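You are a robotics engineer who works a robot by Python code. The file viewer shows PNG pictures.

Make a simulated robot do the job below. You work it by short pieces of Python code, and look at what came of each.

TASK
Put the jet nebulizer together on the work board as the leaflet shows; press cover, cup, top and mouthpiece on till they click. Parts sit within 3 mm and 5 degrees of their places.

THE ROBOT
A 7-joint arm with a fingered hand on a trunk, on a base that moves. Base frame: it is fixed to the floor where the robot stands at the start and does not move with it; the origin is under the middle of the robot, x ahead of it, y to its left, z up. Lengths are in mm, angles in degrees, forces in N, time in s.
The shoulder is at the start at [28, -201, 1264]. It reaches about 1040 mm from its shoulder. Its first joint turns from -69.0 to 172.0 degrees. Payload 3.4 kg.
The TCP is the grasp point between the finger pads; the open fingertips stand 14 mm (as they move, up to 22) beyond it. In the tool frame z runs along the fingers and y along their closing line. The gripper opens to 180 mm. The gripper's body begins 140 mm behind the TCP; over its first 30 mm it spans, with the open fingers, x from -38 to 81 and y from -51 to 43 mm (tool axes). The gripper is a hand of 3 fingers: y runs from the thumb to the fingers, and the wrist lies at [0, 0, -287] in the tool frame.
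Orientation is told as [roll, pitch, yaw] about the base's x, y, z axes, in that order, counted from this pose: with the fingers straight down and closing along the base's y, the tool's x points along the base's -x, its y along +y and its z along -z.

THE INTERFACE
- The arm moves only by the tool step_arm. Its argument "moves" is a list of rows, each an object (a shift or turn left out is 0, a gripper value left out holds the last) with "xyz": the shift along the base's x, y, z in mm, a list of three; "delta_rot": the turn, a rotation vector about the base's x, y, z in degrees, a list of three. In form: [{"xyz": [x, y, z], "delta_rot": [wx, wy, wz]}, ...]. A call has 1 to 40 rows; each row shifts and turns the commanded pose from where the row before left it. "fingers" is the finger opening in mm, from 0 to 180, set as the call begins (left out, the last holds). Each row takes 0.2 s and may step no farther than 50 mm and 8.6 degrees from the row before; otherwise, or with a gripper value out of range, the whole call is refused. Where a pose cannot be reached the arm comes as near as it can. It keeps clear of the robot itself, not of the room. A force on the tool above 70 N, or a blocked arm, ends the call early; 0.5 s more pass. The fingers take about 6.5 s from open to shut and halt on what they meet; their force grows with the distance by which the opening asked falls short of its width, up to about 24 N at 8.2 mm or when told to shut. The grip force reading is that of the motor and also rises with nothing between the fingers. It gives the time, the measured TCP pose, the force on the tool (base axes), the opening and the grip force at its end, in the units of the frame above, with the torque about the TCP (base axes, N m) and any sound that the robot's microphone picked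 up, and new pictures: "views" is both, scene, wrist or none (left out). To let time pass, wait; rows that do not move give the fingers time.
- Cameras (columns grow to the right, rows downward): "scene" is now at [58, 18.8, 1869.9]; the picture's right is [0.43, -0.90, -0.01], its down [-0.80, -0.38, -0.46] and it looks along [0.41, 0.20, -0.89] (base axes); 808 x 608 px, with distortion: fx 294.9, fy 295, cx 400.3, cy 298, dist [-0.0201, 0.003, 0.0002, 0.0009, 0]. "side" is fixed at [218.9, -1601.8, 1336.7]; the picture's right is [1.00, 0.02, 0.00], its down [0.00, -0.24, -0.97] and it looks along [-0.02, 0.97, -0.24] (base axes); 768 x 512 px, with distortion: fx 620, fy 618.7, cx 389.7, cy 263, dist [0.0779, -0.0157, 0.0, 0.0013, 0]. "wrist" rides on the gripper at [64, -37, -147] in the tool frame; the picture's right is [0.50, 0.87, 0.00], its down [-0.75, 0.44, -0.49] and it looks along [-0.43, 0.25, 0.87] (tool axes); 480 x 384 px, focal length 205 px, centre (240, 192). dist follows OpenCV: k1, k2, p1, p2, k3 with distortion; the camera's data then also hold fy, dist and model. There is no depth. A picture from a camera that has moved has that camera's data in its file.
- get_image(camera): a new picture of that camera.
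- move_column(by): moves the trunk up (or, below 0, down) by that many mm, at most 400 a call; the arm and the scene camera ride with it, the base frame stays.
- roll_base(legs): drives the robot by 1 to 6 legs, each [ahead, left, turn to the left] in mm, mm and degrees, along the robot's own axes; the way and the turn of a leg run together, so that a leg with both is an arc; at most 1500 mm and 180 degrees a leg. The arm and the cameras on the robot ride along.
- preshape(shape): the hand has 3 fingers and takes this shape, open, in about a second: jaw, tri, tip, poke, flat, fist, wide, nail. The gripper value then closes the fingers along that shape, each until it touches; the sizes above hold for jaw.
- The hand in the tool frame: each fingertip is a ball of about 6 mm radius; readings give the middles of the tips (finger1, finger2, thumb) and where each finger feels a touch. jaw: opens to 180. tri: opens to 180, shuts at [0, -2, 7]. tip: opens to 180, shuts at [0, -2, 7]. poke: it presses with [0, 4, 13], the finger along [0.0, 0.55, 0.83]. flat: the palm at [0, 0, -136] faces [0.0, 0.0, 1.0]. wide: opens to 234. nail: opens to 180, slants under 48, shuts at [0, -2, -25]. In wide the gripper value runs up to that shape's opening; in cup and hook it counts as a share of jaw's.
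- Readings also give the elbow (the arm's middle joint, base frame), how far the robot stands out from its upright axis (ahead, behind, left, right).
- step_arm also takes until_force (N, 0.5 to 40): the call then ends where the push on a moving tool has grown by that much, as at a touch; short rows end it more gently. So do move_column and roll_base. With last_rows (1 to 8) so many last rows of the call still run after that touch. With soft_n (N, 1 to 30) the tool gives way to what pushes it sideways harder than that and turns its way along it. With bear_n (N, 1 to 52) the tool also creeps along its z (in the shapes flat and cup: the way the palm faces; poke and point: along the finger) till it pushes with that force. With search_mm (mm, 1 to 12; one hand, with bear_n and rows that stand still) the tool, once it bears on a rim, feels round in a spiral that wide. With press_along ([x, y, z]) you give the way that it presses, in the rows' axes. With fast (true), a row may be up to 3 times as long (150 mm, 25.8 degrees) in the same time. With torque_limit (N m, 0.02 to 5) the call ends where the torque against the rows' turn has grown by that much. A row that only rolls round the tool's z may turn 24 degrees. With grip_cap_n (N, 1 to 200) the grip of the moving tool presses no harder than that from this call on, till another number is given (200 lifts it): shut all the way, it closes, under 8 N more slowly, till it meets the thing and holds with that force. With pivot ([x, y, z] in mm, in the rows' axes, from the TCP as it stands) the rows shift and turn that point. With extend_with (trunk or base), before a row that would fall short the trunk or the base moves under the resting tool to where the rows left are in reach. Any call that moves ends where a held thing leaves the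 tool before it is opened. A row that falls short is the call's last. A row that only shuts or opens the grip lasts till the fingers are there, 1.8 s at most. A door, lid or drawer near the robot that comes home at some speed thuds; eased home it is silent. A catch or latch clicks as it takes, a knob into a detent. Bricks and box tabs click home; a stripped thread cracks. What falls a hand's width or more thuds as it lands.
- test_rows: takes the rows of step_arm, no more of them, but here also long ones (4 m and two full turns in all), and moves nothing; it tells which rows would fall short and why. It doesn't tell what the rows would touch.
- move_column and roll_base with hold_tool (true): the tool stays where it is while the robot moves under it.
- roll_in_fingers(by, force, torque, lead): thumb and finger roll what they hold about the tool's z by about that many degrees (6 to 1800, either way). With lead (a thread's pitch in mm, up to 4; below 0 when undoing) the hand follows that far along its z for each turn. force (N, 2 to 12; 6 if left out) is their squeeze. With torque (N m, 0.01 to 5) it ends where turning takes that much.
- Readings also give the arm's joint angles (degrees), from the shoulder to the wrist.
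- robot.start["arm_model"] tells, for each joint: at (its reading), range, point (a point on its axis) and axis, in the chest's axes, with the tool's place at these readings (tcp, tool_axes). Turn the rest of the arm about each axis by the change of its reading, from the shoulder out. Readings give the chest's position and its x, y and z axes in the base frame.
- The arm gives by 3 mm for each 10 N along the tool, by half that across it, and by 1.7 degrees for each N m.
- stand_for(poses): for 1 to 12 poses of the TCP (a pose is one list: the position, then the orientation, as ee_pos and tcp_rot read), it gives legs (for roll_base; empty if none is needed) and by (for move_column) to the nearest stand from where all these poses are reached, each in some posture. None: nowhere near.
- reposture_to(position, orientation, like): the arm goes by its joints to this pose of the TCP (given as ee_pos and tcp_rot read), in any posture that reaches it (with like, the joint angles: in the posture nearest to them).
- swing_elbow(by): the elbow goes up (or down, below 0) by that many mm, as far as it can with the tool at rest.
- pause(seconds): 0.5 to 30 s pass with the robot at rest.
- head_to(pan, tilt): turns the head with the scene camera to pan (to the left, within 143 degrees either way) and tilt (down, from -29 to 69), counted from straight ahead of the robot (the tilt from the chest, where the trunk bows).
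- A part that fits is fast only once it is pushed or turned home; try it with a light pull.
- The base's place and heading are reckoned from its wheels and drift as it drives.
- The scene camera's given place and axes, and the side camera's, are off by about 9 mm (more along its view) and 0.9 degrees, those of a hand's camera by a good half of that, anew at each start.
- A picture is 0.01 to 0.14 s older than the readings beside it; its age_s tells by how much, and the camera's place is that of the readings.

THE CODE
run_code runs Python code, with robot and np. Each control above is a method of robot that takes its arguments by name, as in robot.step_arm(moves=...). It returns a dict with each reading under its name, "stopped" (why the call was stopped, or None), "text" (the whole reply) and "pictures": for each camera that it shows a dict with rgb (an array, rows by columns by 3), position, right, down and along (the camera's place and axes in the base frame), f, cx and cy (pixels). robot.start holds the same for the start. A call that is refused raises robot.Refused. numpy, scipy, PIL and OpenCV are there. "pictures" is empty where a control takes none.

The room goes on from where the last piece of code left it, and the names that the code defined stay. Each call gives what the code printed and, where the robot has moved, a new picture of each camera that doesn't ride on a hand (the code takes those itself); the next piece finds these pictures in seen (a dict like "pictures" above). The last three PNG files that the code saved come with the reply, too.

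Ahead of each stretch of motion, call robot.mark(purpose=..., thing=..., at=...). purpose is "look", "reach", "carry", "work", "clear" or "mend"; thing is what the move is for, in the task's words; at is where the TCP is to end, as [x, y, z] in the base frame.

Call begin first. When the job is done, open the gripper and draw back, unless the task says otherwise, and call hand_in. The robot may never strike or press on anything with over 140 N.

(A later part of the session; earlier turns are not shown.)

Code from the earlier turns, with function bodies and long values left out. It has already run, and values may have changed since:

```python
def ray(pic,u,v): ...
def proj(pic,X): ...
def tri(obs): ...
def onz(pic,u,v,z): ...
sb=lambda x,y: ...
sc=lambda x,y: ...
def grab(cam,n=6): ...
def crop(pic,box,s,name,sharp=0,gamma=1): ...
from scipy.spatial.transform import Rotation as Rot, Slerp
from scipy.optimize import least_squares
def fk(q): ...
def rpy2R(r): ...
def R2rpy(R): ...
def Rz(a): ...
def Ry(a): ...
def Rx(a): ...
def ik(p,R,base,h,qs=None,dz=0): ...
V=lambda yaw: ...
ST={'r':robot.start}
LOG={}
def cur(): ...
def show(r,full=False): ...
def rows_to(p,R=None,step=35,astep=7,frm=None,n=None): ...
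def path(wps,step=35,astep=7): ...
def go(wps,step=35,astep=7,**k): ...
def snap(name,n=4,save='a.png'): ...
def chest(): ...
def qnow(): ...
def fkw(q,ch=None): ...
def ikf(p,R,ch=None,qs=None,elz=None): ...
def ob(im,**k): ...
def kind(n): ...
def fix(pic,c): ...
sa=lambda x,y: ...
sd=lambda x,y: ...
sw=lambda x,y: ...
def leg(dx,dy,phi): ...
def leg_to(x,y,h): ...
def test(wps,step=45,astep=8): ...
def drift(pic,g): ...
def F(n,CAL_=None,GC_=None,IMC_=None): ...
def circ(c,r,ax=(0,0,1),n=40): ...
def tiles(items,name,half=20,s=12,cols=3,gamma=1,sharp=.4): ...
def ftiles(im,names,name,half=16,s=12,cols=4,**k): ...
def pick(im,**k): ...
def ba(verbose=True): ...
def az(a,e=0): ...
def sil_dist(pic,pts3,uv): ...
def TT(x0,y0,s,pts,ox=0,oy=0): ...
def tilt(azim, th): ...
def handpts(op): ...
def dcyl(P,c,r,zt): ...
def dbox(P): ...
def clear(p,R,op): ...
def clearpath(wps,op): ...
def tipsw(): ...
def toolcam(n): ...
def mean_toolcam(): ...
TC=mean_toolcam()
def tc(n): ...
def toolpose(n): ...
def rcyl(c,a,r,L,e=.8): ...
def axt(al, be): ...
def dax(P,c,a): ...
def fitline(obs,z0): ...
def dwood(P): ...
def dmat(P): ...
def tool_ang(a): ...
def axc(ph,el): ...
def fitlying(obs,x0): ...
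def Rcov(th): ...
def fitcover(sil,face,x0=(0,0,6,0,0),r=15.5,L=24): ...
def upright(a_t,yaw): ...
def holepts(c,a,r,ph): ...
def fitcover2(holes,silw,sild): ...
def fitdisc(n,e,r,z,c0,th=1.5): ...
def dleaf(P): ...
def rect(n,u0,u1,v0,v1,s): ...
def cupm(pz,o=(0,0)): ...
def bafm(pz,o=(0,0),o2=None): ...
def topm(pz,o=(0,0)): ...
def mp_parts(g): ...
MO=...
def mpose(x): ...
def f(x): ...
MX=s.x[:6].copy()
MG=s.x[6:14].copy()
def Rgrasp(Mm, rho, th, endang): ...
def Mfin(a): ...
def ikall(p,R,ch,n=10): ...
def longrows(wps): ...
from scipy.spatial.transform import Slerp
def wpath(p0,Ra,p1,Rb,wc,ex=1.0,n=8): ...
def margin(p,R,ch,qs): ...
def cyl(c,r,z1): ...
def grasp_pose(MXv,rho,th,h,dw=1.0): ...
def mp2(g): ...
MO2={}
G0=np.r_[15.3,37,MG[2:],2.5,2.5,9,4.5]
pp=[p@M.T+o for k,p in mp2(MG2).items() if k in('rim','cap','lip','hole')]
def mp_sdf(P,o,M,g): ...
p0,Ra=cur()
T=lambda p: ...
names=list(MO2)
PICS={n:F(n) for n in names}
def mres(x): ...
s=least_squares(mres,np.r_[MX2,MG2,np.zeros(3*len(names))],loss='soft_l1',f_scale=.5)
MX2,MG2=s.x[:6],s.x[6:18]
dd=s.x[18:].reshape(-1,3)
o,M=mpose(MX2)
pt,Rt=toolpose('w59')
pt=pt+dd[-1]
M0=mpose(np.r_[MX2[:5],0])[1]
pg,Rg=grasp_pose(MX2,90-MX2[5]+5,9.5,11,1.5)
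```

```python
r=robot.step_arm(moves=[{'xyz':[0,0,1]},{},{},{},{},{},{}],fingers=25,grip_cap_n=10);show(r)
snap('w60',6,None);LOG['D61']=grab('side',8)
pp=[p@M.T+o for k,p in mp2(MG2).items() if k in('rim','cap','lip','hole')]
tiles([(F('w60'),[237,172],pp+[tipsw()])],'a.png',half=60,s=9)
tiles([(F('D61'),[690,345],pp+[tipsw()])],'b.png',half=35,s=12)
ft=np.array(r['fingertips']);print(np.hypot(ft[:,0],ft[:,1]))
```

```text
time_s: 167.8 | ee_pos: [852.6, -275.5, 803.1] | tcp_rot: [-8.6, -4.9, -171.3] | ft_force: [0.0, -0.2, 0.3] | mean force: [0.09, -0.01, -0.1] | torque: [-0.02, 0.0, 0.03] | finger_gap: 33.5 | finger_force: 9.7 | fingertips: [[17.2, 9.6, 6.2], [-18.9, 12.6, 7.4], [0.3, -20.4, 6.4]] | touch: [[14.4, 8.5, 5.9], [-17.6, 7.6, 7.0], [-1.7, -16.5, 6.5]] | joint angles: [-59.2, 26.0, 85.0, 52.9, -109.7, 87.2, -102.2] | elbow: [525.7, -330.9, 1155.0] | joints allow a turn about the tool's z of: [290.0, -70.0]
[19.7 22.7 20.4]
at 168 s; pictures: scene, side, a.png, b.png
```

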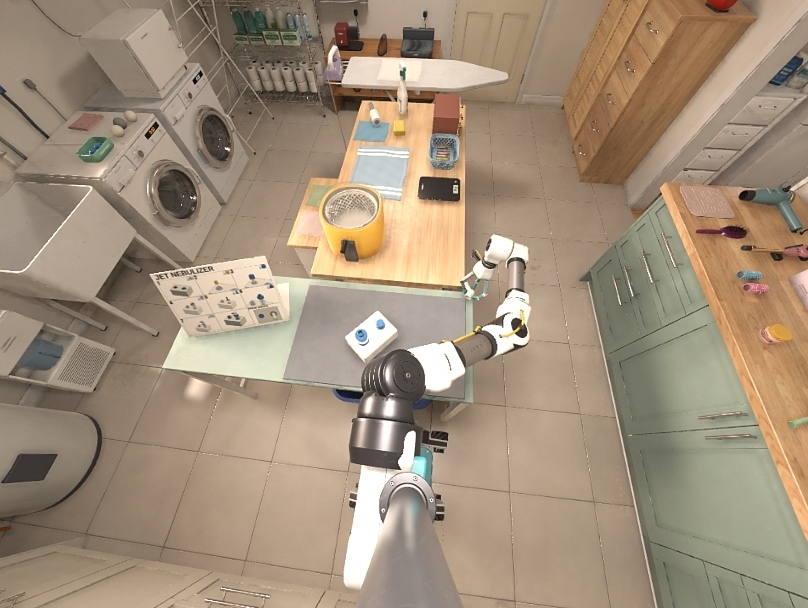

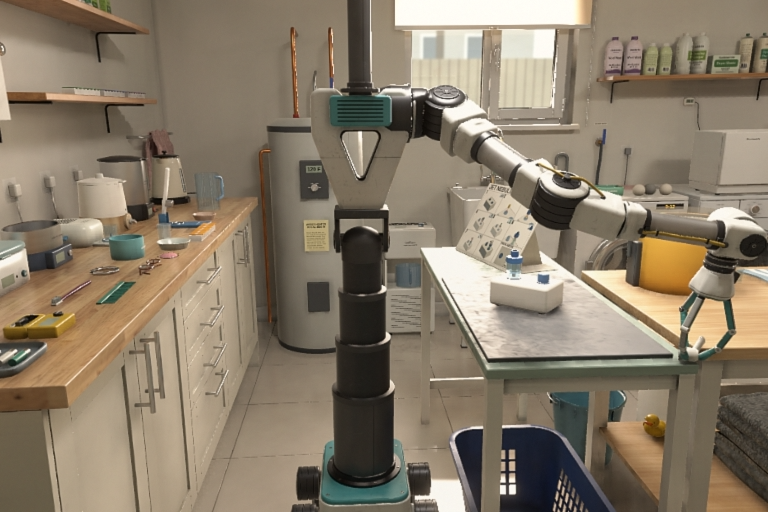

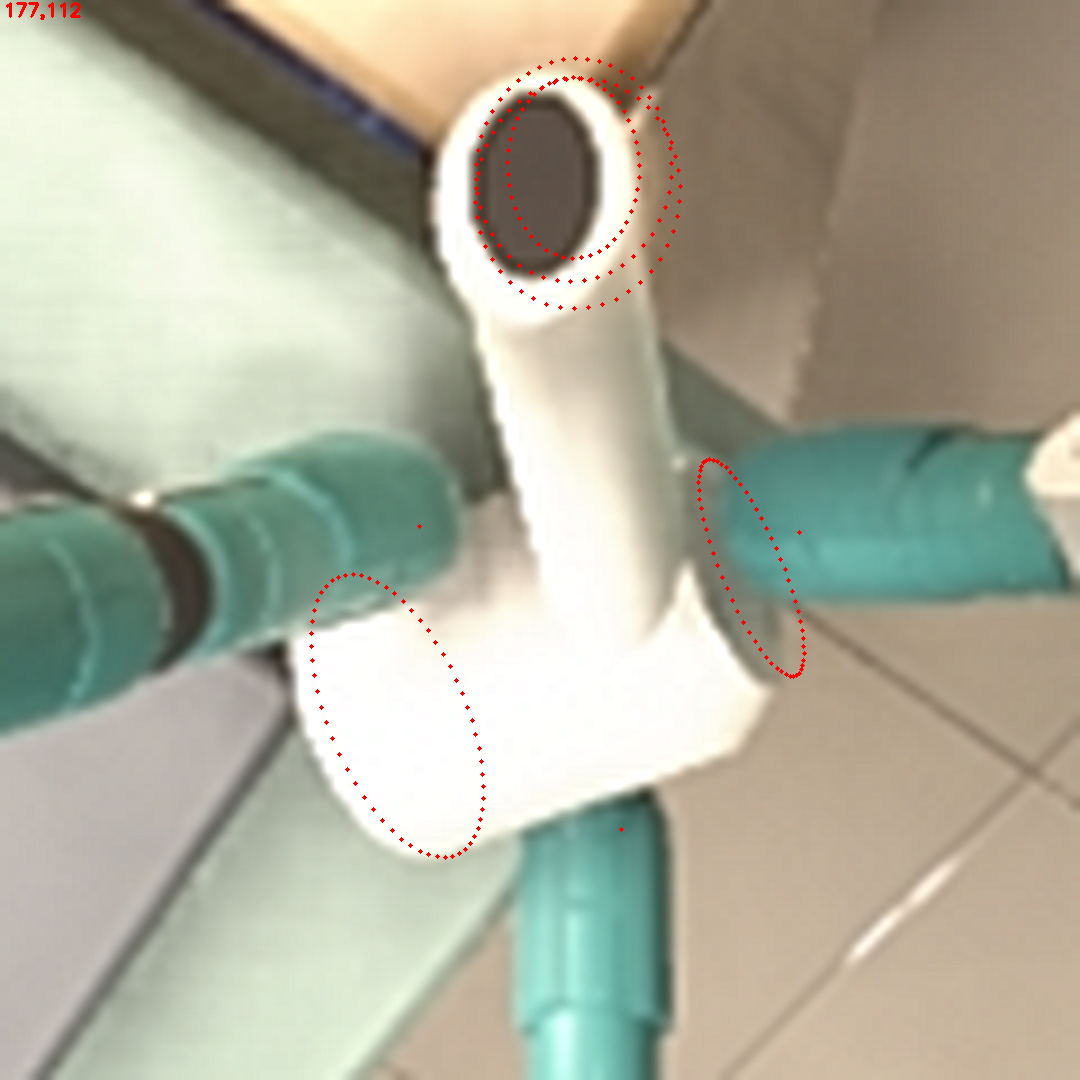

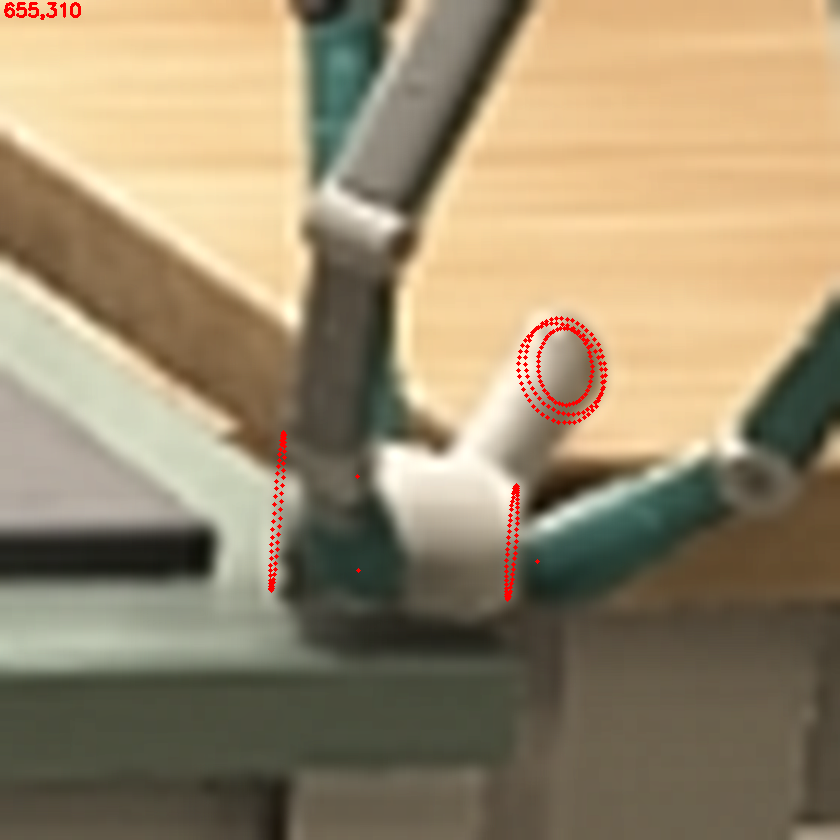

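```python
p0,Ra=cur()
robot.mark(purpose='carry',thing='mouthpiece',at=[528,121,950])
wps=[(p0+[0,0,14],None,5),(p0+[-15,15,36],None,14),(p0+[-70,75,62],None,25)]
if test(wps):
    r=go(wps)
    snap('w61',8,None);LOG['D62']=grab('side',10)
    tiles([(F('w60'),[237,172]),(F('w61'),[237,172])],'a.png',half=56,s=7,sharp=0)
    tiles([(F('D62'),cur()[0],[tipsw()])],'b.png',half=35,s=12)
```

```text
every row is in reach
time_s: 171.2 | ee_pos: [783.4, -201.1, 865.1] | tcp_rot: [-8.6, -5.0, -171.3] | ft_force: [0.3, 0.1, 0.0] | torque: [0.01, -0.02, -0.03] | finger_gap: 32.4 | finger_force: 9.9 | fingertips: [[16.9, 7.6, 6.9], [-19.5, 10.4, 6.4], [0.3, -21.1, 7.7]] | touch: [[12.5, 7.9, 6.0], [-16.4, 6.7, 6.7], [-1.9, -17.6, 7.4]] | joint angles: [-57.7, 16.6, 88.8, 82.5, -112.4, 97.8, -84.5] | elbow: [471.0, -356.2, 1136.2] | joints allow a turn about the tool's z of: [260.0, -90.0]
at 171 s; pictures: scene, side, a.png, b.png
```

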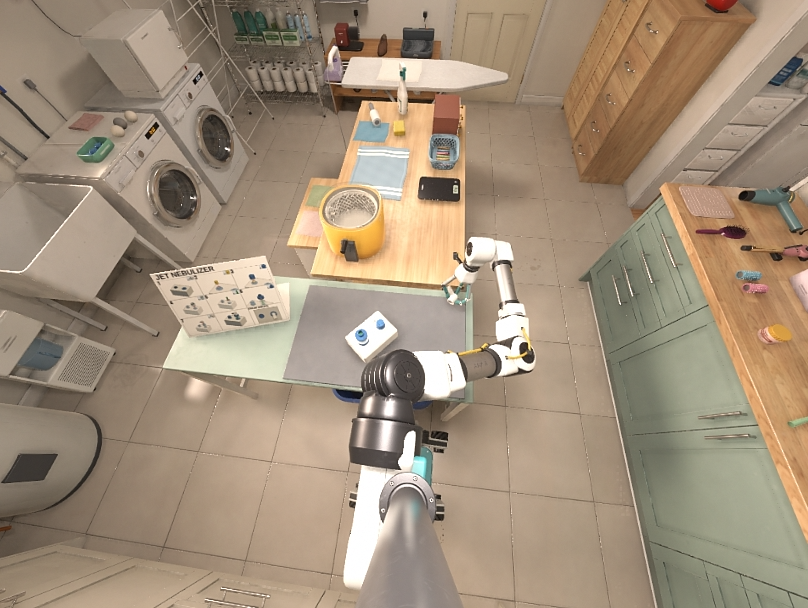

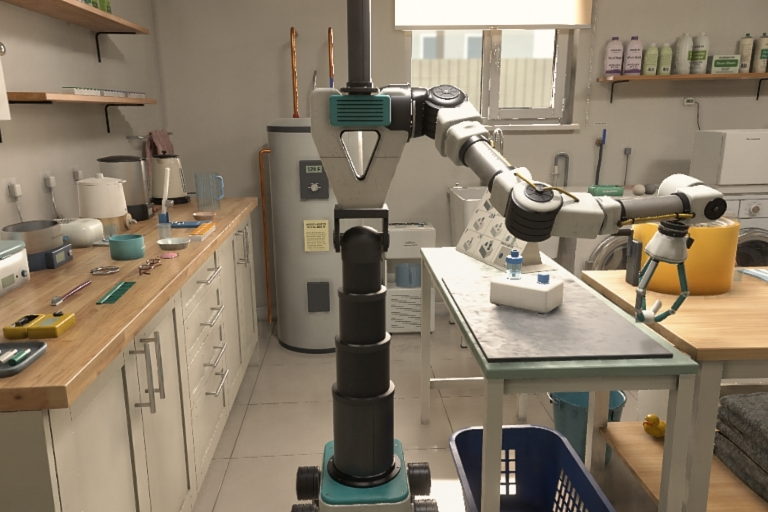

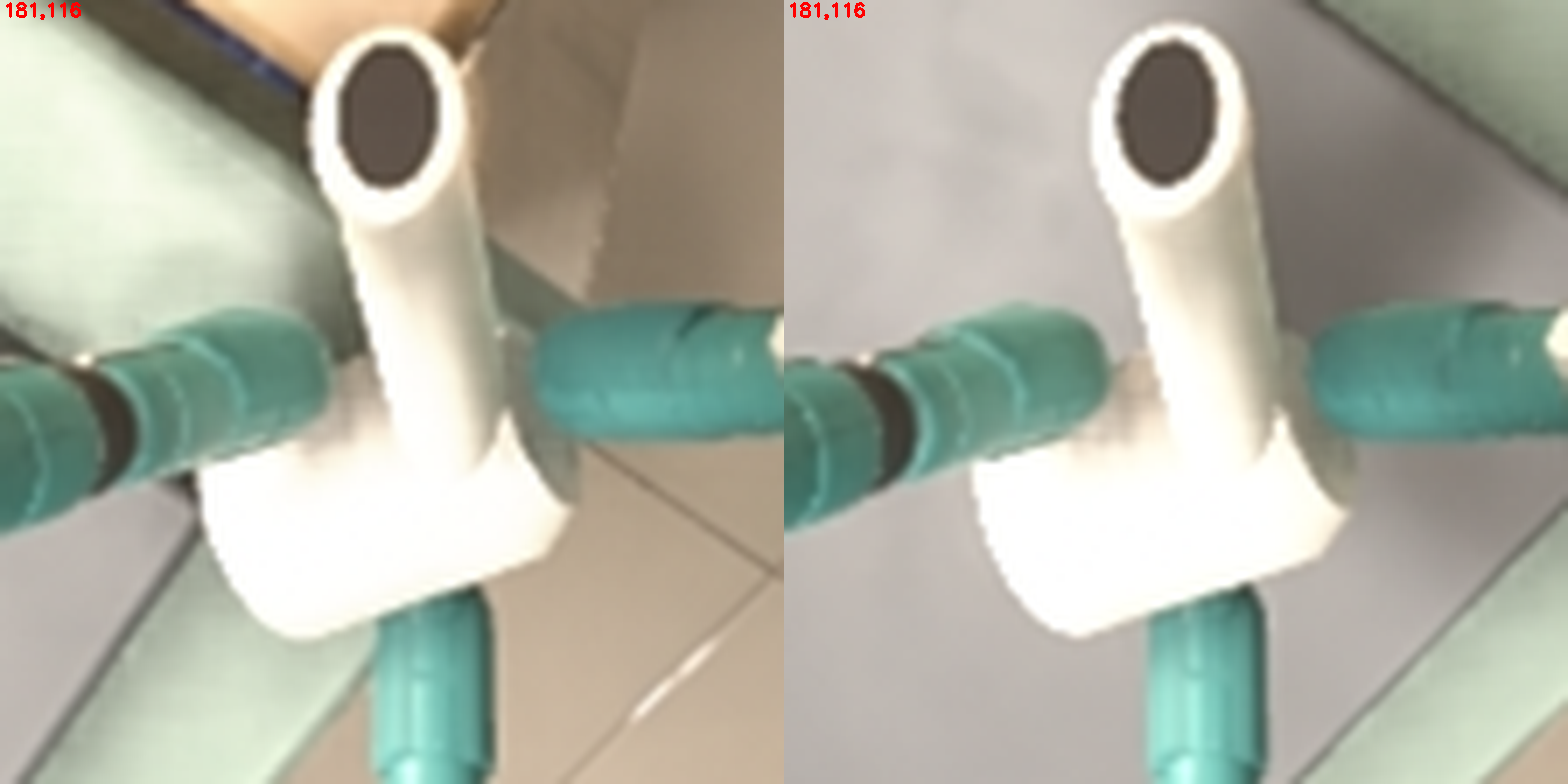

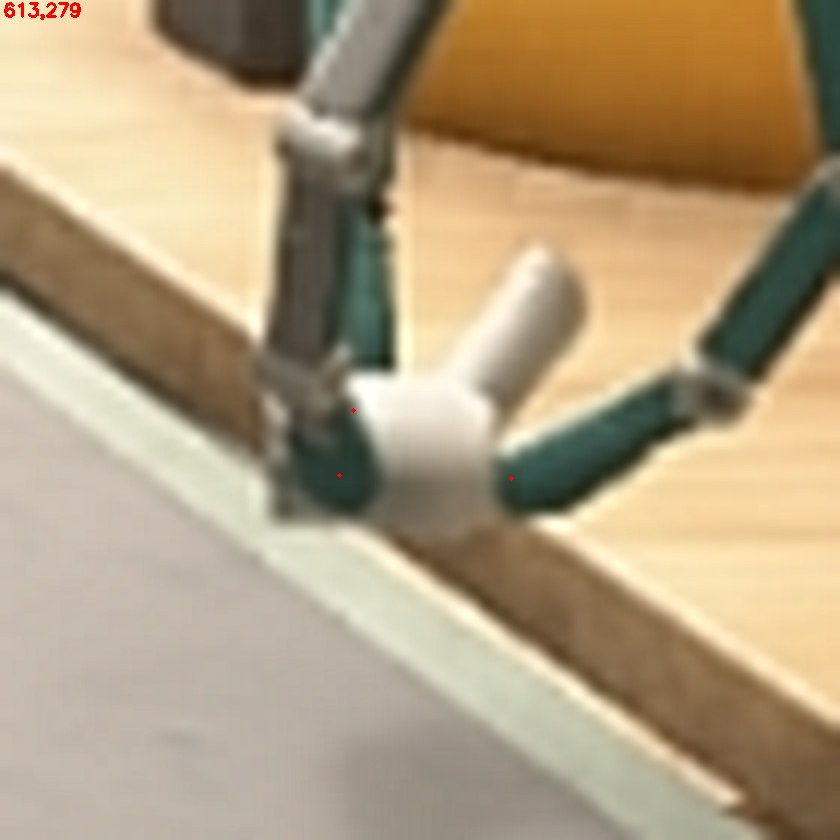

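```python
PM=mp2(MG2)
oT0=Rt.T@(o-pt);MT0=Rt.T@M     # in the tool frame before closing
def inhand(obs,o0,M0,sig=.7,extra=None):
    hp=o0+12*M0[:,2]
    def pose(x):
        Mx=Rot.from_rotvec(np.radians(x[3:6])).as_matrix()@M0;return hp+x[:3]-12*Mx[:,2],Mx
    def f(x):
        o_,M_=pose(x);out=[[x[2]/sig*.6]]
        for k,uv in obs.items():
            out.append(sil_dist(TC,PM[k]@M_.T+o_,uv)-{'hole':-.2,'bore':-.1,'cap':0,'rim':0}.get(k,.2))
        if extra: out.append(extra(o_,M_))
        return np.concatenate(out)
    s=least_squares(f,np.zeros(6),loss='soft_l1',f_scale=.5)
    sd=np.sqrt(np.diag(np.linalg.inv(s.jac.T@s.jac)))*.35
    print('d',s.x.round(2).tolist(),'rot in part axes',(M0.T@s.x[3:]).round(1),'sd',sd.round(2).tolist(),'rms',np.sqrt(np.mean(s.fun**2)).round(2));return pose(s.x)
_=inhand(MO2['w59'],oT0,MT0)
T=lambda p:TT(181,116,7,p,784)
o61={'body':T([(1125,358),(973,480),(982,525),(1003,575),(1035,618),(1075,638),(1130,620),(1220,588),(1300,562),(1322,553),(1348,515),(1356,480),(1345,450),(1305,345)]),
 'cap':T([(1356,480),(1345,450),(1305,345),(1290,330),(1345,510),(1320,487),(1297,450),(1284,415)]),
 'spout':T([(1122,230),(1138,290),(1150,335),(1256,190),(1268,260),(1275,315)]),
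 'lip':T([(1090,130),(1097,180),(1104,70),(1135,34),(1175,23),(1220,45),(1245,90),(1251,130)]),
 'hole':T([(1170,42),(1200,58),(1217,110),(1203,162),(1165,186),(1130,165),(1116,115),(1132,62)])}
oT,MT=inhand(o61,oT0,MT0)
def place(zr,a=54.3,c=(530.5,115.0)):
    R=Mfin(a)@MT.T;return np.array([c[0],c[1],zr])-R@oT,R
pf,Rf=place(927);print(oT,MT,pf,R2rpy(Rf),'wrist dir',np.degrees(np.arctan2(-Rf[1,2],-Rf[0,2])),np.degrees(np.arcsin(-Rf[2,2])))
print('tips in part',(np.array(ST['r']['fingertips'])-oT)@MT,clear(pf,Rf,30))
cp,cr=chest()
for d in ([0,0,0],[0,0,100],[-8,100,100],[-12,150,100],[-20,250,100]):
    print(d,[margin(place(z)[0],Rf,(cp+d,cr),[86,47,-140,91,-81,115,70]).round(1) for z in (927,975)])
print(ST['r']['trunk travel left (down, up)'])
```

```text
d [0.12, 0.01, -0.17, -0.03, 0.16, -0.08] rot in part axes [-0.1  0.1  0.1] sd [0.15, 0.13, 0.29, 0.49, 0.33, 0.23] rms 0.28
d [-1.64, -1.62, 0.47, -0.55, 2.17, 0.54] rot in part axes [-2.2  0.2  0.5] sd [0.18, 0.15, 0.34, 0.49, 0.35, 0.24] rms 0.39
[-20.7 -12.8  10.1] [[ 0.4 -0.4  0.8]
 [-0.8  0.2  0.5]
 [-0.4 -0.9 -0.2]] [527.5 119.1 952.9] [  68.6   57.3 -166.8] wrist dir 121.47099274788411 11.375426080063226
tips in part [[ -0.4  -5.6  42.6]
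 [-17.4   8.4  13.5]
 [ 16.3  -7.3  14. ]] {'mat': 135.7, 'comp': 61.5, 'topdisc': 4.5, 'topout': 0.2, 'baffle': 6.7, 'fryer': 370.7, 'fryhandle': 222.0, 'wood': 320.1, 'green': 146.5, 'leaf': -69.5, 'cover': 75.6, 'cup': 9.9}
[0, 0, 0] [array([  88.8,   47.6, -144.4,   87.6,  -74.7,  112.4,   66.9,    2.6]), array([  96.6,   49.9, -147.2,   93.5,  -73.2,  115.2,   68.1,   -0.2])]
[0, 0, 100] [array([  73.6,   41. , -139.4,   72. ,  -76.9,  107.4,   62.3,    7.6]), array([  80.7,   44.5, -141.6,   80.1,  -76. ,  109.6,   64.9,    5.4])]
[-8, 100, 100] [array([  69.1,   50.6, -136. ,   87.4,  -83. ,  104. ,   73.4,   11. ]), array([  76.4,   54.5, -138.8,   95.3,  -82.1,  106.8,   75.9,    8.2])]
[-12, 150, 100] [array([  65.5,   54.8, -134.4,   93.4,  -86.4,  102.4,   78.1,   12.6]), array([  72.9,   59. , -137.4,  101.4,  -85.7,  105.4,   80.5,    9.6])]
[-20, 250, 100] [array([  55.3,   61.7, -130.7,  102.6,  -94.2,   98.7,   85.9,   16.3]), array([  62.5,   66.7, -134.1,  110.8,  -93.9,  102.1,   88.2,   12.9])]
[-432.0, 111.0]
at 171 s; pictures: none, as the robot has not moved
```

```python
r=robot.move_column(by=105);show(r);print(r['chest position'],r['trunk travel left (down, up)'])
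p0,Ra=cur();p1,Rf=place(962)
def bez(p0,c1,c2,p1,Ra,Rb,ex,n=12):
    sl=Slerp([0,1],Rot.from_matrix([Ra,Rb]));c1=np.array(c1,float);c2=np.array(c2,float)
    return [((1-t)**3*p0+3*t*(1-t)**2*c1+3*t*t*(1-t)*c2+t**3*p1,sl(t**ex).as_matrix()) for t in np.linspace(0,1,n+1)[1:]]
for c1,c2 in (([700,-90,1020],[580,70,1040]),([720,0,1020],[560,200,1040]),([720,50,1020],[540,300,1040]),([650,0,1040],[480,250,1040]),([720,100,1000],[520,400,1000])):
    for ex in (1,1.5,2,3):
        wps=bez(p0,c1,c2,p1,Ra,Rf,ex)+[place(927)]
        print(c1,c2,ex,robot.test_rows(moves=longrows(wps))['text'].split('\n')[0][:140])
```

```text
time_s: 173.2 | ee_pos: [782.4, -200.3, 970.7] | tcp_rot: [-8.6, -4.9, -171.3] | ft_force: [0.0, 0.5, 0.6] | torque: [-0.03, 0.02, 0.01] | finger_gap: 33.4 | finger_force: 9.7 | fingertips: [[18.4, 9.3, 5.6], [-17.6, 11.0, 5.9], [0.2, -20.7, 5.5]] | touch: [[13.8, 7.4, 6.1], [-16.0, 7.9, 7.4], [-2.0, -18.9, 7.4]] | joint angles: [-66.6, 17.8, 81.1, 82.5, -102.8, 89.2, -81.4] | elbow: [478.8, -378.8, 1285.6]
[115.9, -103.4, 1429.9] [-537.0, 6.0]
[700, -90, 1020] [580, 70, 1040] 1 would fall short: row 9, 10, 11, 12, 13 (row 9: joint 1 at its end (1 is at the shoulder); short by 4.0 mm and 1.0 degrees; another posture 
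[700, -90, 1020] [580, 70, 1040] 1.5 every row is in reach
[700, -90, 1020] [580, 70, 1040] 2 every row is in reach
[700, -90, 1020] [580, 70, 1040] 3 every row is in reach
[720, 0, 1020] [560, 200, 1040] 1 every row is in reach
[720, 0, 1020] [560, 200, 1040] 1.5 every row is in reach
[720, 0, 1020] [560, 200, 1040] 2 every row is in reach
[720, 0, 1020] [560, 200, 1040] 3 every row is in reach
[720, 50, 1020] [540, 300, 1040] 1 every row is in reach
[720, 50, 1020] [540, 300, 1040] 1.5 every row is in reach
[720, 50, 1020] [540, 300, 1040] 2 every row is in reach
[720, 50, 1020] [540, 300, 1040] 3 every row is in reach
[650, 0, 1040] [480, 250, 1040] 1 every row is in reach
[650, 0, 1040] [480, 250, 1040] 1.5 every row is in reach
[650, 0, 1040] [480, 250, 1040] 2 every row is in reach
[650, 0, 1040] [480, 250, 1040] 3 every row is in reach
[720, 100, 1000] [520, 400, 1000] 1 every row is in reach
[720, 100, 1000] [520, 400, 1000] 1.5 every row is in reach
[720, 100, 1000] [520, 400, 1000] 2 every row is in reach
[720, 100, 1000] [520, 400, 1000] 3 every row is in reach
at 173 s; pictures: scene, side
```

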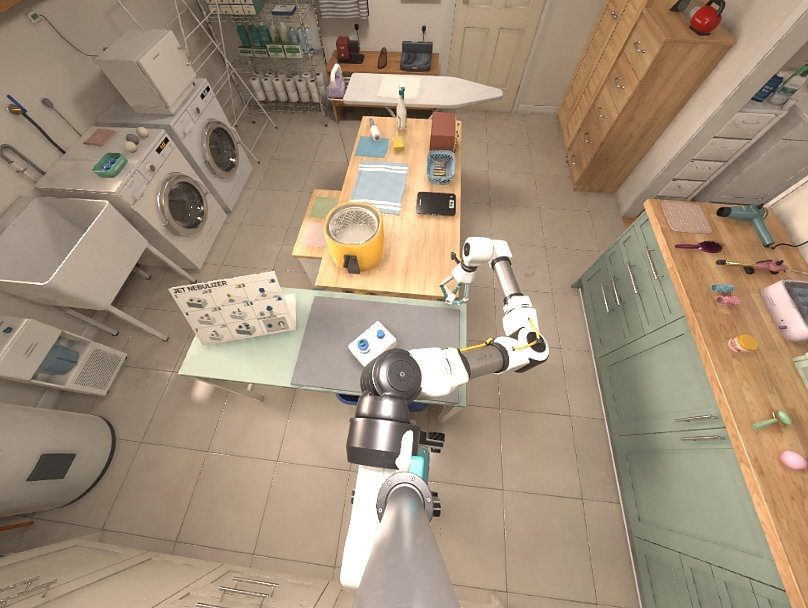

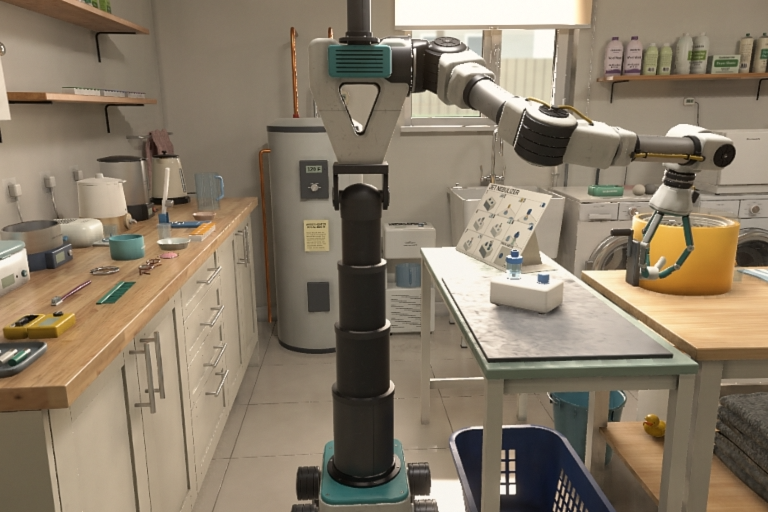

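```python
snap('w62',8,None);LOG['D63']=grab('side',12);LOG['S63']=grab('scene',12)
wps=bez(p0,[710,-40,1025],[565,150,1045],p1,Ra,Rf,1.5,26)
print(clearpath(wps,30))
allp=np.vstack([PM['body'],PM['lip']])@MT.T+oT
print(min((allp@R.T+p)[:,2].min() for p,R in wps[8:]),len(path(wps,35,8)))
if test(wps+[place(927)],35,8):
    r=go(wps,35,8)
    snap('w63',8,None);LOG['D64']=grab('side',12);LOG['S64']=grab('scene',12)
    stack=[circ([530.5,115,946],10.75),circ([530.5,115,927],22.7)]
    pt,Rt=toolpose('w63');pp=[(p@MT.T+oT)@Rt.T+pt for k,p in PM.items() if k in('rim','cap','hole')]
    tiles([(F('w63'),[215,185],pp+stack)],'a.png',half=75,s=7)
    tiles([(F(k),[530.5,115,955],pp+stack) for k in('D64','S64')],'b.png',half=28,s=14)
```

```text
{'mat': 164.8, 'comp': 96.5, 'topdisc': 38.5, 'topout': 23.2, 'baffle': 37.9, 'fryer': 294.4, 'fryhandle': 172.1, 'wood': 177.4, 'green': 175.6, 'leaf': -69.5, 'cover': 99.8, 'cup': 44.0}
962.0 26
every row is in reach
time_s: 180.7 | ee_pos: [528.2, 120.8, 987.9] | tcp_rot: [68.2, 57.3, -166.9] | ft_force: [-0.6, 0.3, 0.9] | torque: [0.0, -0.03, 0.01] | finger_gap: 33.4 | finger_force: 9.9 | fingertips: [[18.4, 9.3, 5.6], [-19.0, 10.0, 6.8], [0.4, -20.6, 7.4]] | touch: [[14.5, 7.0, 6.2], [-17.0, 7.3, 6.4], [-1.6, -17.9, 7.1]] | joint angles: [71.4, 47.5, -127.9, 78.4, -83.5, 115.1, 66.8] | elbow: [549.8, 214.0, 1324.8] | joints allow a turn about the tool's z of: [100.0, -230.0]
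at 181 s; pictures: scene, side, a.png, b.png
```

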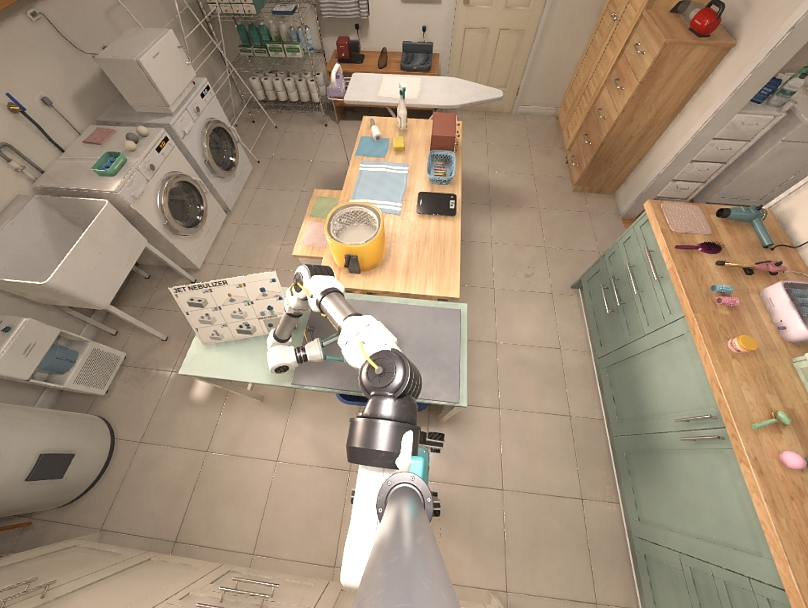

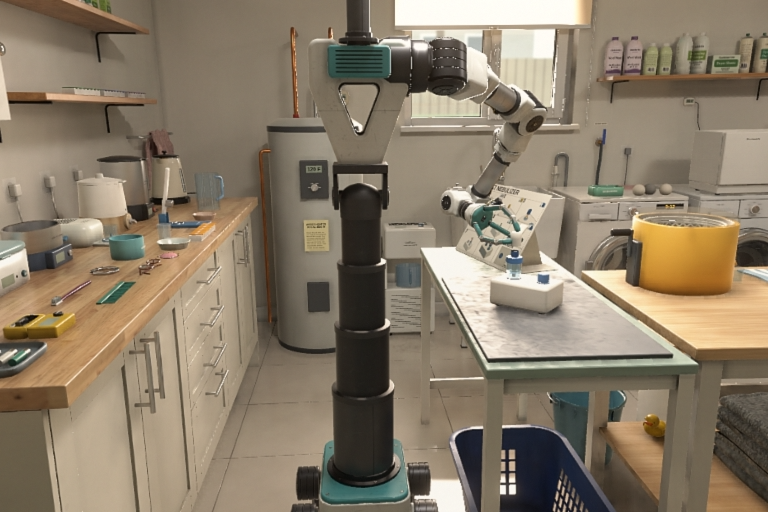

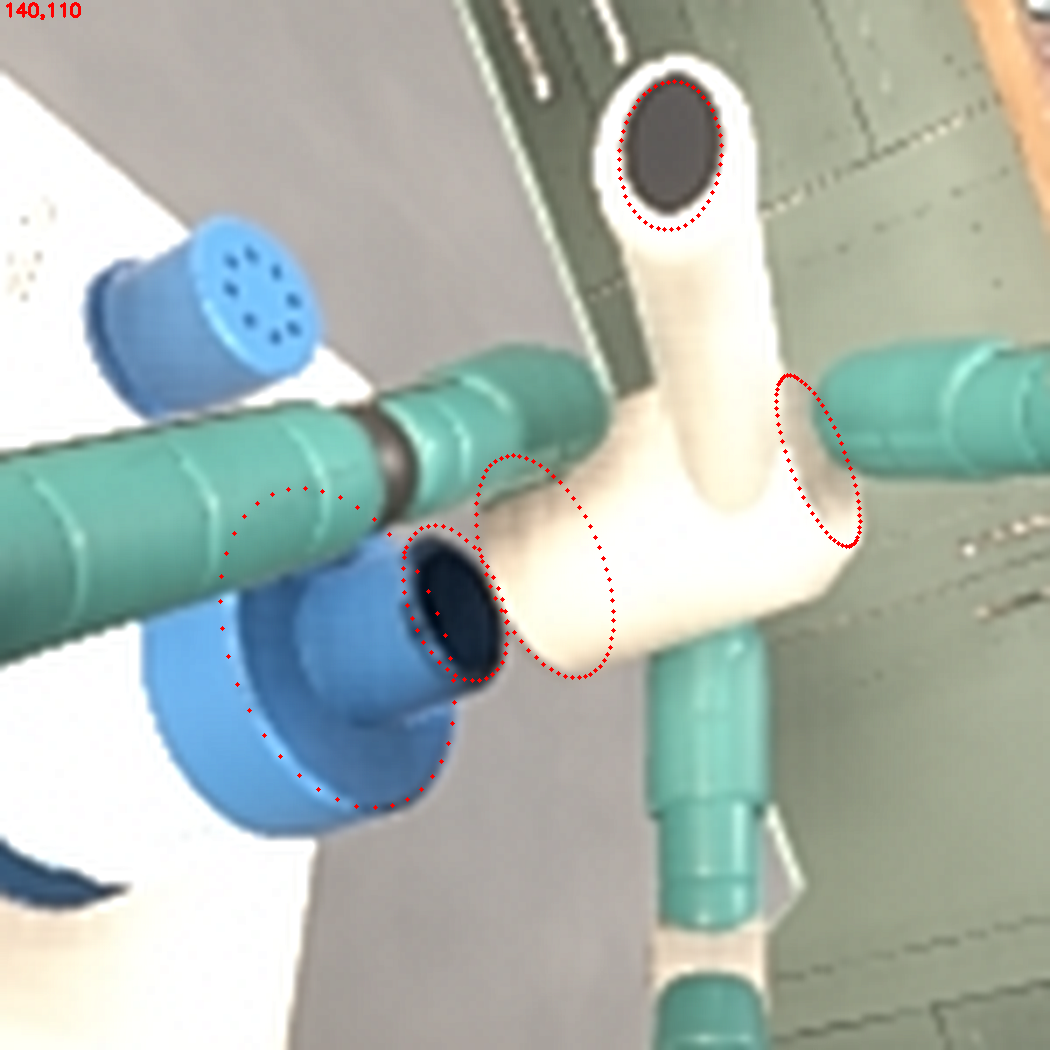

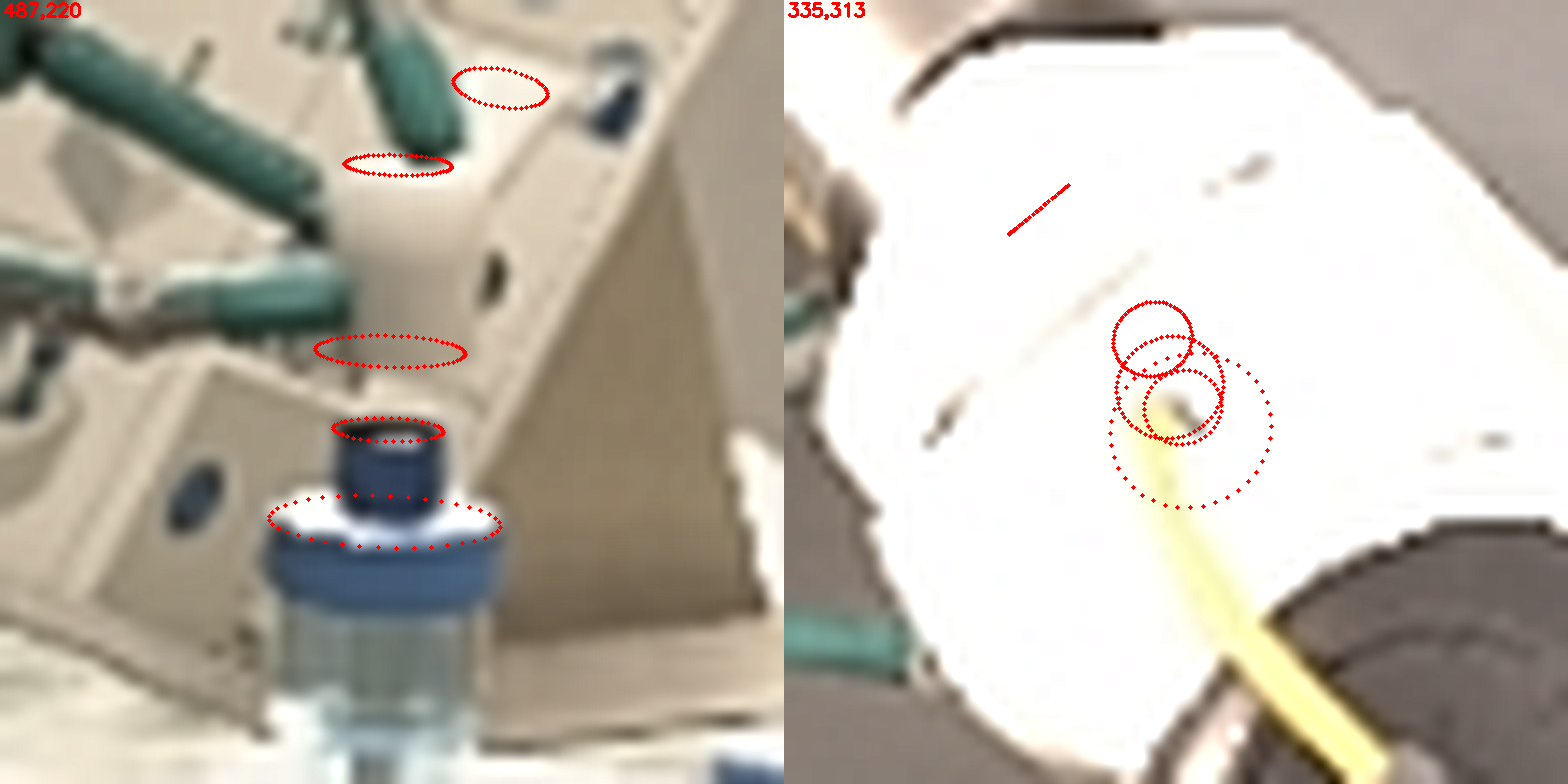

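```python
crop(LOG['w63'],(0,0,480,384),2.7,'a.png',.3,1.6)
crop(LOG['w63'],(145,135,225,235),12,'b.png',0,1)
crop(LOG['w63'],(200,112,275,212),12,'c.png',0,1.3)
print(pt,R2rpy(Rt),F('w63')['position'],LOG['w63'].get('age_s'))
```

```text
[527.5 120.8 987.5] [  68.3   57.3 -166.9] [ 513.4  274.  1051.7] 0.086
at 181 s; pictures: a.png, b.png, c.png
```

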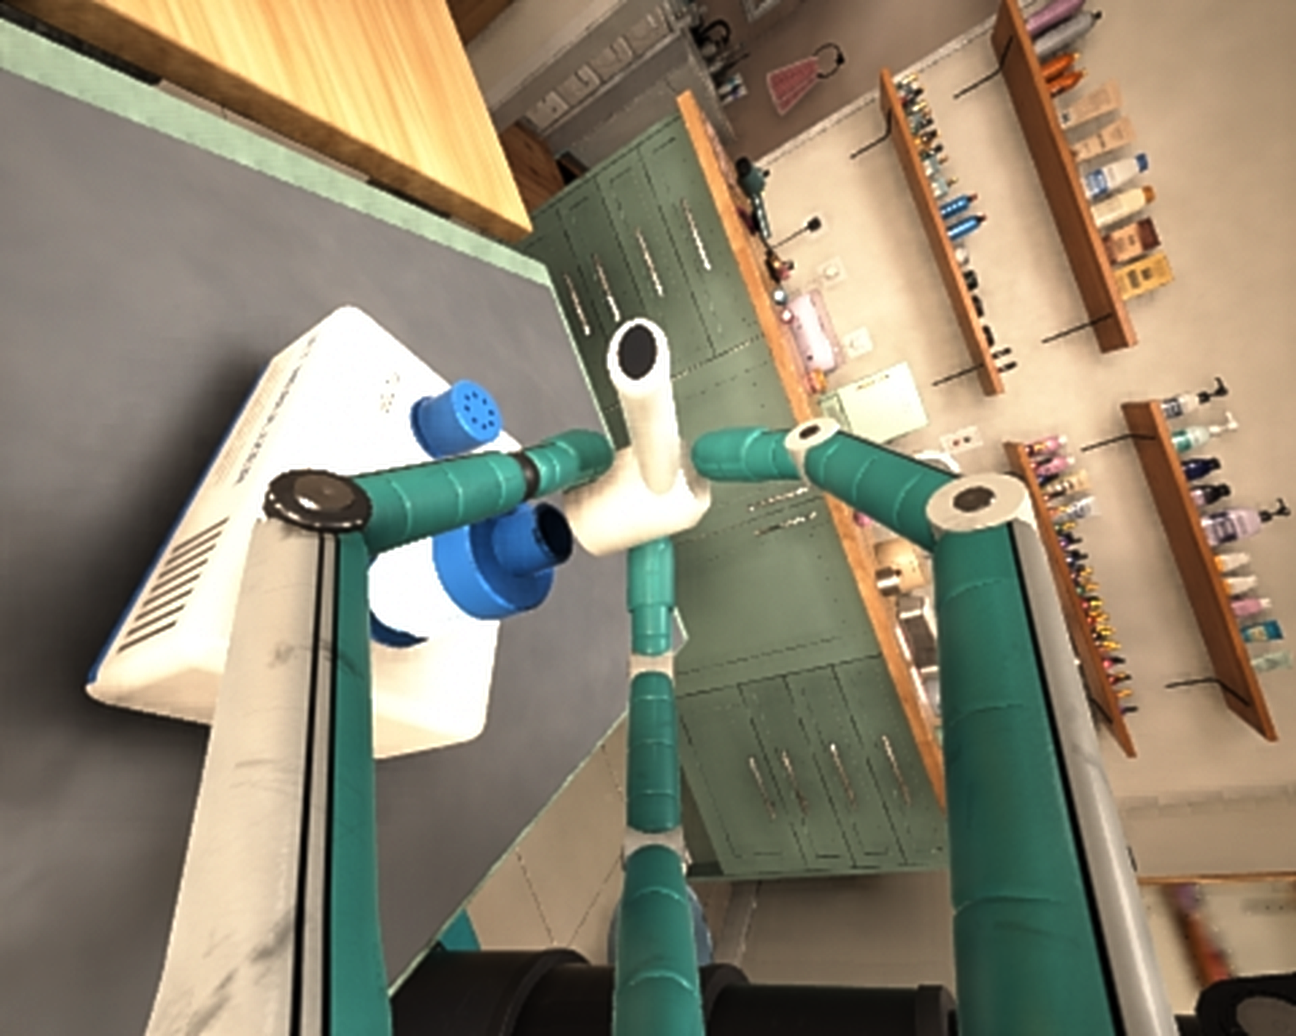

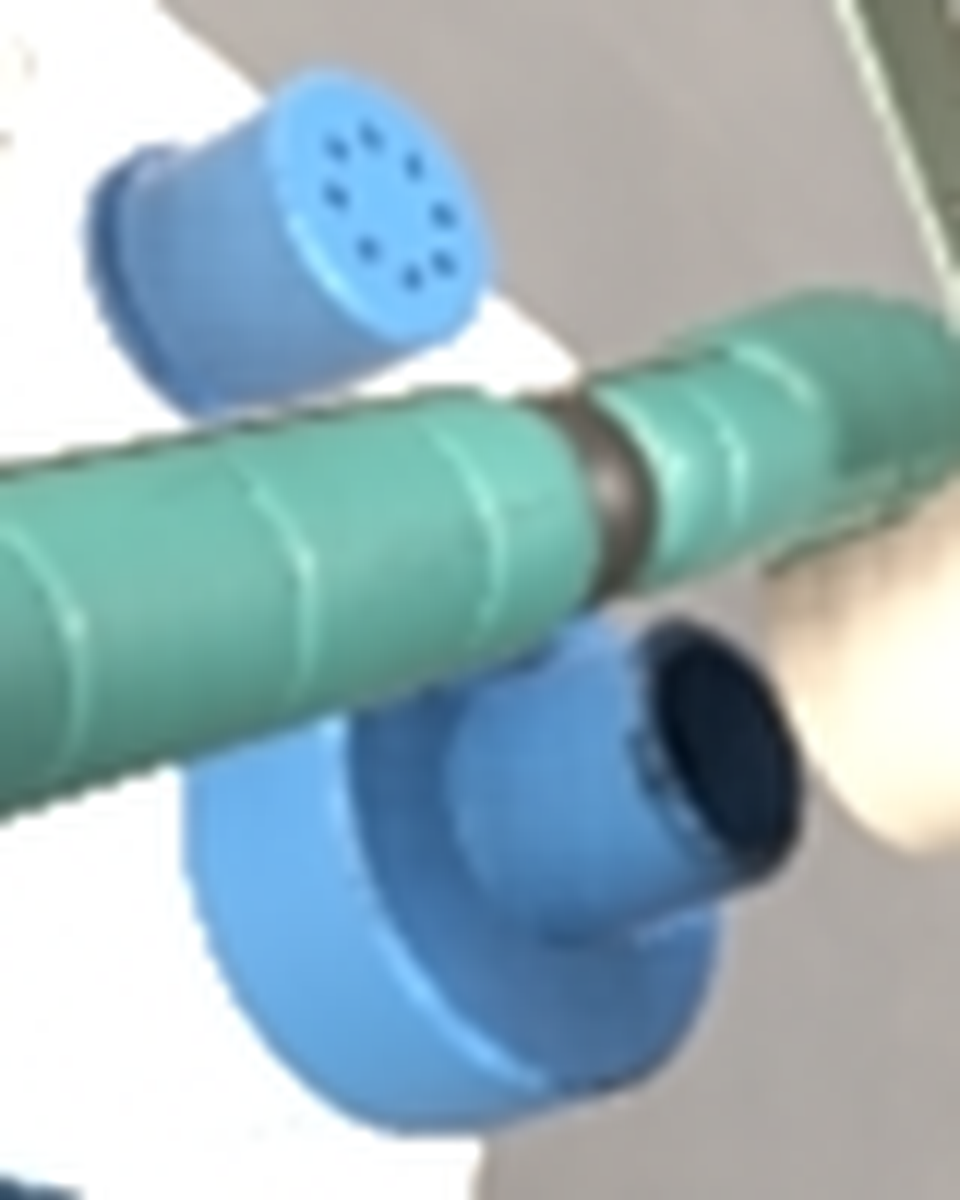

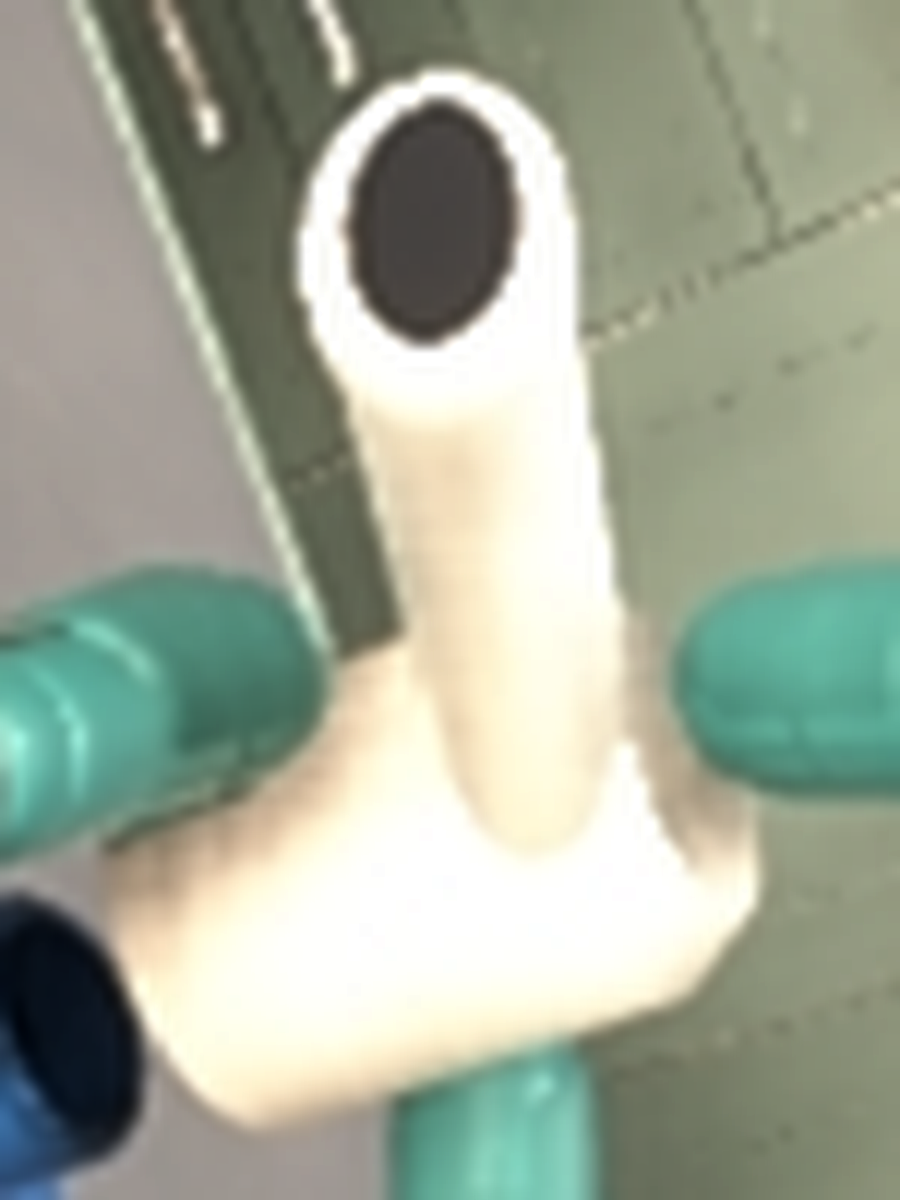

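```python
T=lambda p:TT(200,112,12,p)
o63={'body':T([(345,660),(395,640),(103,880),(120,950),(160,1040),(205,1100),(255,1130),(330,1112),(430,1075),(520,1045),(620,1017),(690,997),(725,952),(755,905),(760,850),(753,810),(650,625)]),
 'cap':T([(760,850),(753,810),(650,625),(690,868),(660,820),(638,765)]),
 'spout':T([(360,440),(385,530),(405,615),(590,400),(605,490),(620,580)]),
 'lip':T([(298,260),(308,335),(318,170),(365,98),(440,67),(510,92),(560,160),(580,250)]),
 'hole':T([(438,100),(490,128),(518,215),(495,295),(425,345),(372,310),(350,230),(375,140)])}
oT,MT=inhand(o63,oT,MT)
pt,Rt=toolpose('w63');ow=Rt@oT+pt;Mw=Rt@MT
print('rim',ow,'axis',np.degrees(Mw[:2,2]).round(2).tolist(),'spout az',np.degrees(np.arctan2(Mw[1,0],Mw[0,0])))
T=lambda p:TT(145,135,12,p);P63=F('w63')
tube=T([(670,617),(720,635),(770,690),(800,770),(800,830),(770,875),(720,895),(650,920),(570,940),(500,900),(458,830),(445,760),(470,695)])
skirt=T([(186,790),(192,880),(225,975),(280,1060),(345,1115),(420,1138),(490,1125),(600,1095),(670,1062),(710,1000),(722,930)])
disc=T([(350,730),(358,830),(392,920),(450,1005),(520,1065),(670,1062),(710,1000),(722,930)])
def stk(c,dz,rt,rs):
    cc=lambda z,r:circ([c[0],c[1],z+dz],r,n=72)
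    return np.vstack([cc(927,rt),cc(945,rt),cc(946,rt-.8)]),np.vstack([cc(912,rs),cc(926,rs),cc(927,rs-1)]),cc(927,rs-1)
def fr(x):
    a,b,c=stk(x[:2],*x[2:]);return np.r_[sil_dist(P63,a,tube),sil_dist(P63,b,skirt),sil_dist(P63,c,disc)]
for wz,wr in ((10,0),(0,10),(.5,1)):
    s=least_squares(lambda x:np.r_[fr(x),wz*x[2],wr*(x[3]-10.75),wr*(x[4]-22.75)],[530.5,115,0,10.75,22.75]);print(wz,wr,s.x.round(2).tolist(),np.sqrt(np.mean(fr(s.x)**2)).round(2))
holes=T([(337,150),(371,137),(413,163),(443,213),(443,263),(411,276),(368,248),(336,196)])
H=np.array([onz(P63,u,v,893) for u,v in holes]);print('cover',H.mean(0),np.linalg.norm(H-H.mean(0),axis=1))
T=lambda p:TT(0,0,2.7,p)
for a,b,z in (((92,675),(268,362),800),((362,312),(520,448),864),((498,630),(486,730),864),((380,757),(478,737),864)):
    A,B=[onz(P63,*q,z) for q in T([a,b])];print(A,B,np.degrees(np.arctan2(*(B-A)[1::-1])))
tiles([(F(k),[530.5,115,935],[circ([530.5,115,946],8.2),circ([530.5,115,927],21.75)]) for k in('w57','w56')],'a.png',half=42,s=9)
tiles([(F(k),[530.5,115,965]) for k in('D64','D59')],'b.png',half=22,s=17,sharp=.3)
d=np.abs(LOG['D64']['rgb'].astype(float)-LOG['D59']['rgb']);crop(np.clip(d*4,0,255).astype(np.uint8),(493,222,537,266),20,'c.png')
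```

```text
d [0.75, 0.02, 0.24, -1.46, -0.03, 0.41] rot in part axes [-0.7  0.1 -1.3] sd [0.18, 0.14, 0.31, 0.49, 0.38, 0.25] rms 0.32
rim [531.1 116.5 962.2] axis [-0.51, 0.36] spout az 53.106366587957034
10 0 [529.6, 114.15, -0.0, 10.56, 22.81] 0.47
0 10 [529.61, 113.38, -0.68, 10.74, 22.77] 0.48
0.5 1 [529.69, 113.28, -0.69, 10.65, 22.94] 0.46
cover [601.2  64.  893. ] [8.  7.9 8.2 8.3 8.2 8.  7.9 8.2]
[533.6 184.5 800. ] [663.7  91.5 800. ] -35.55305533091731
[659.9  86.3 864. ] [596.1  -0.6 864. ] -126.32475404719943
[500.5  64.5 864. ] [462.2  90.5 864. ] 145.81615032398182
[474.8 140.8 864. ] [461.6  95.9 864. ] -106.41077798181163
at 181 s; pictures: a.png, b.png, c.png
```

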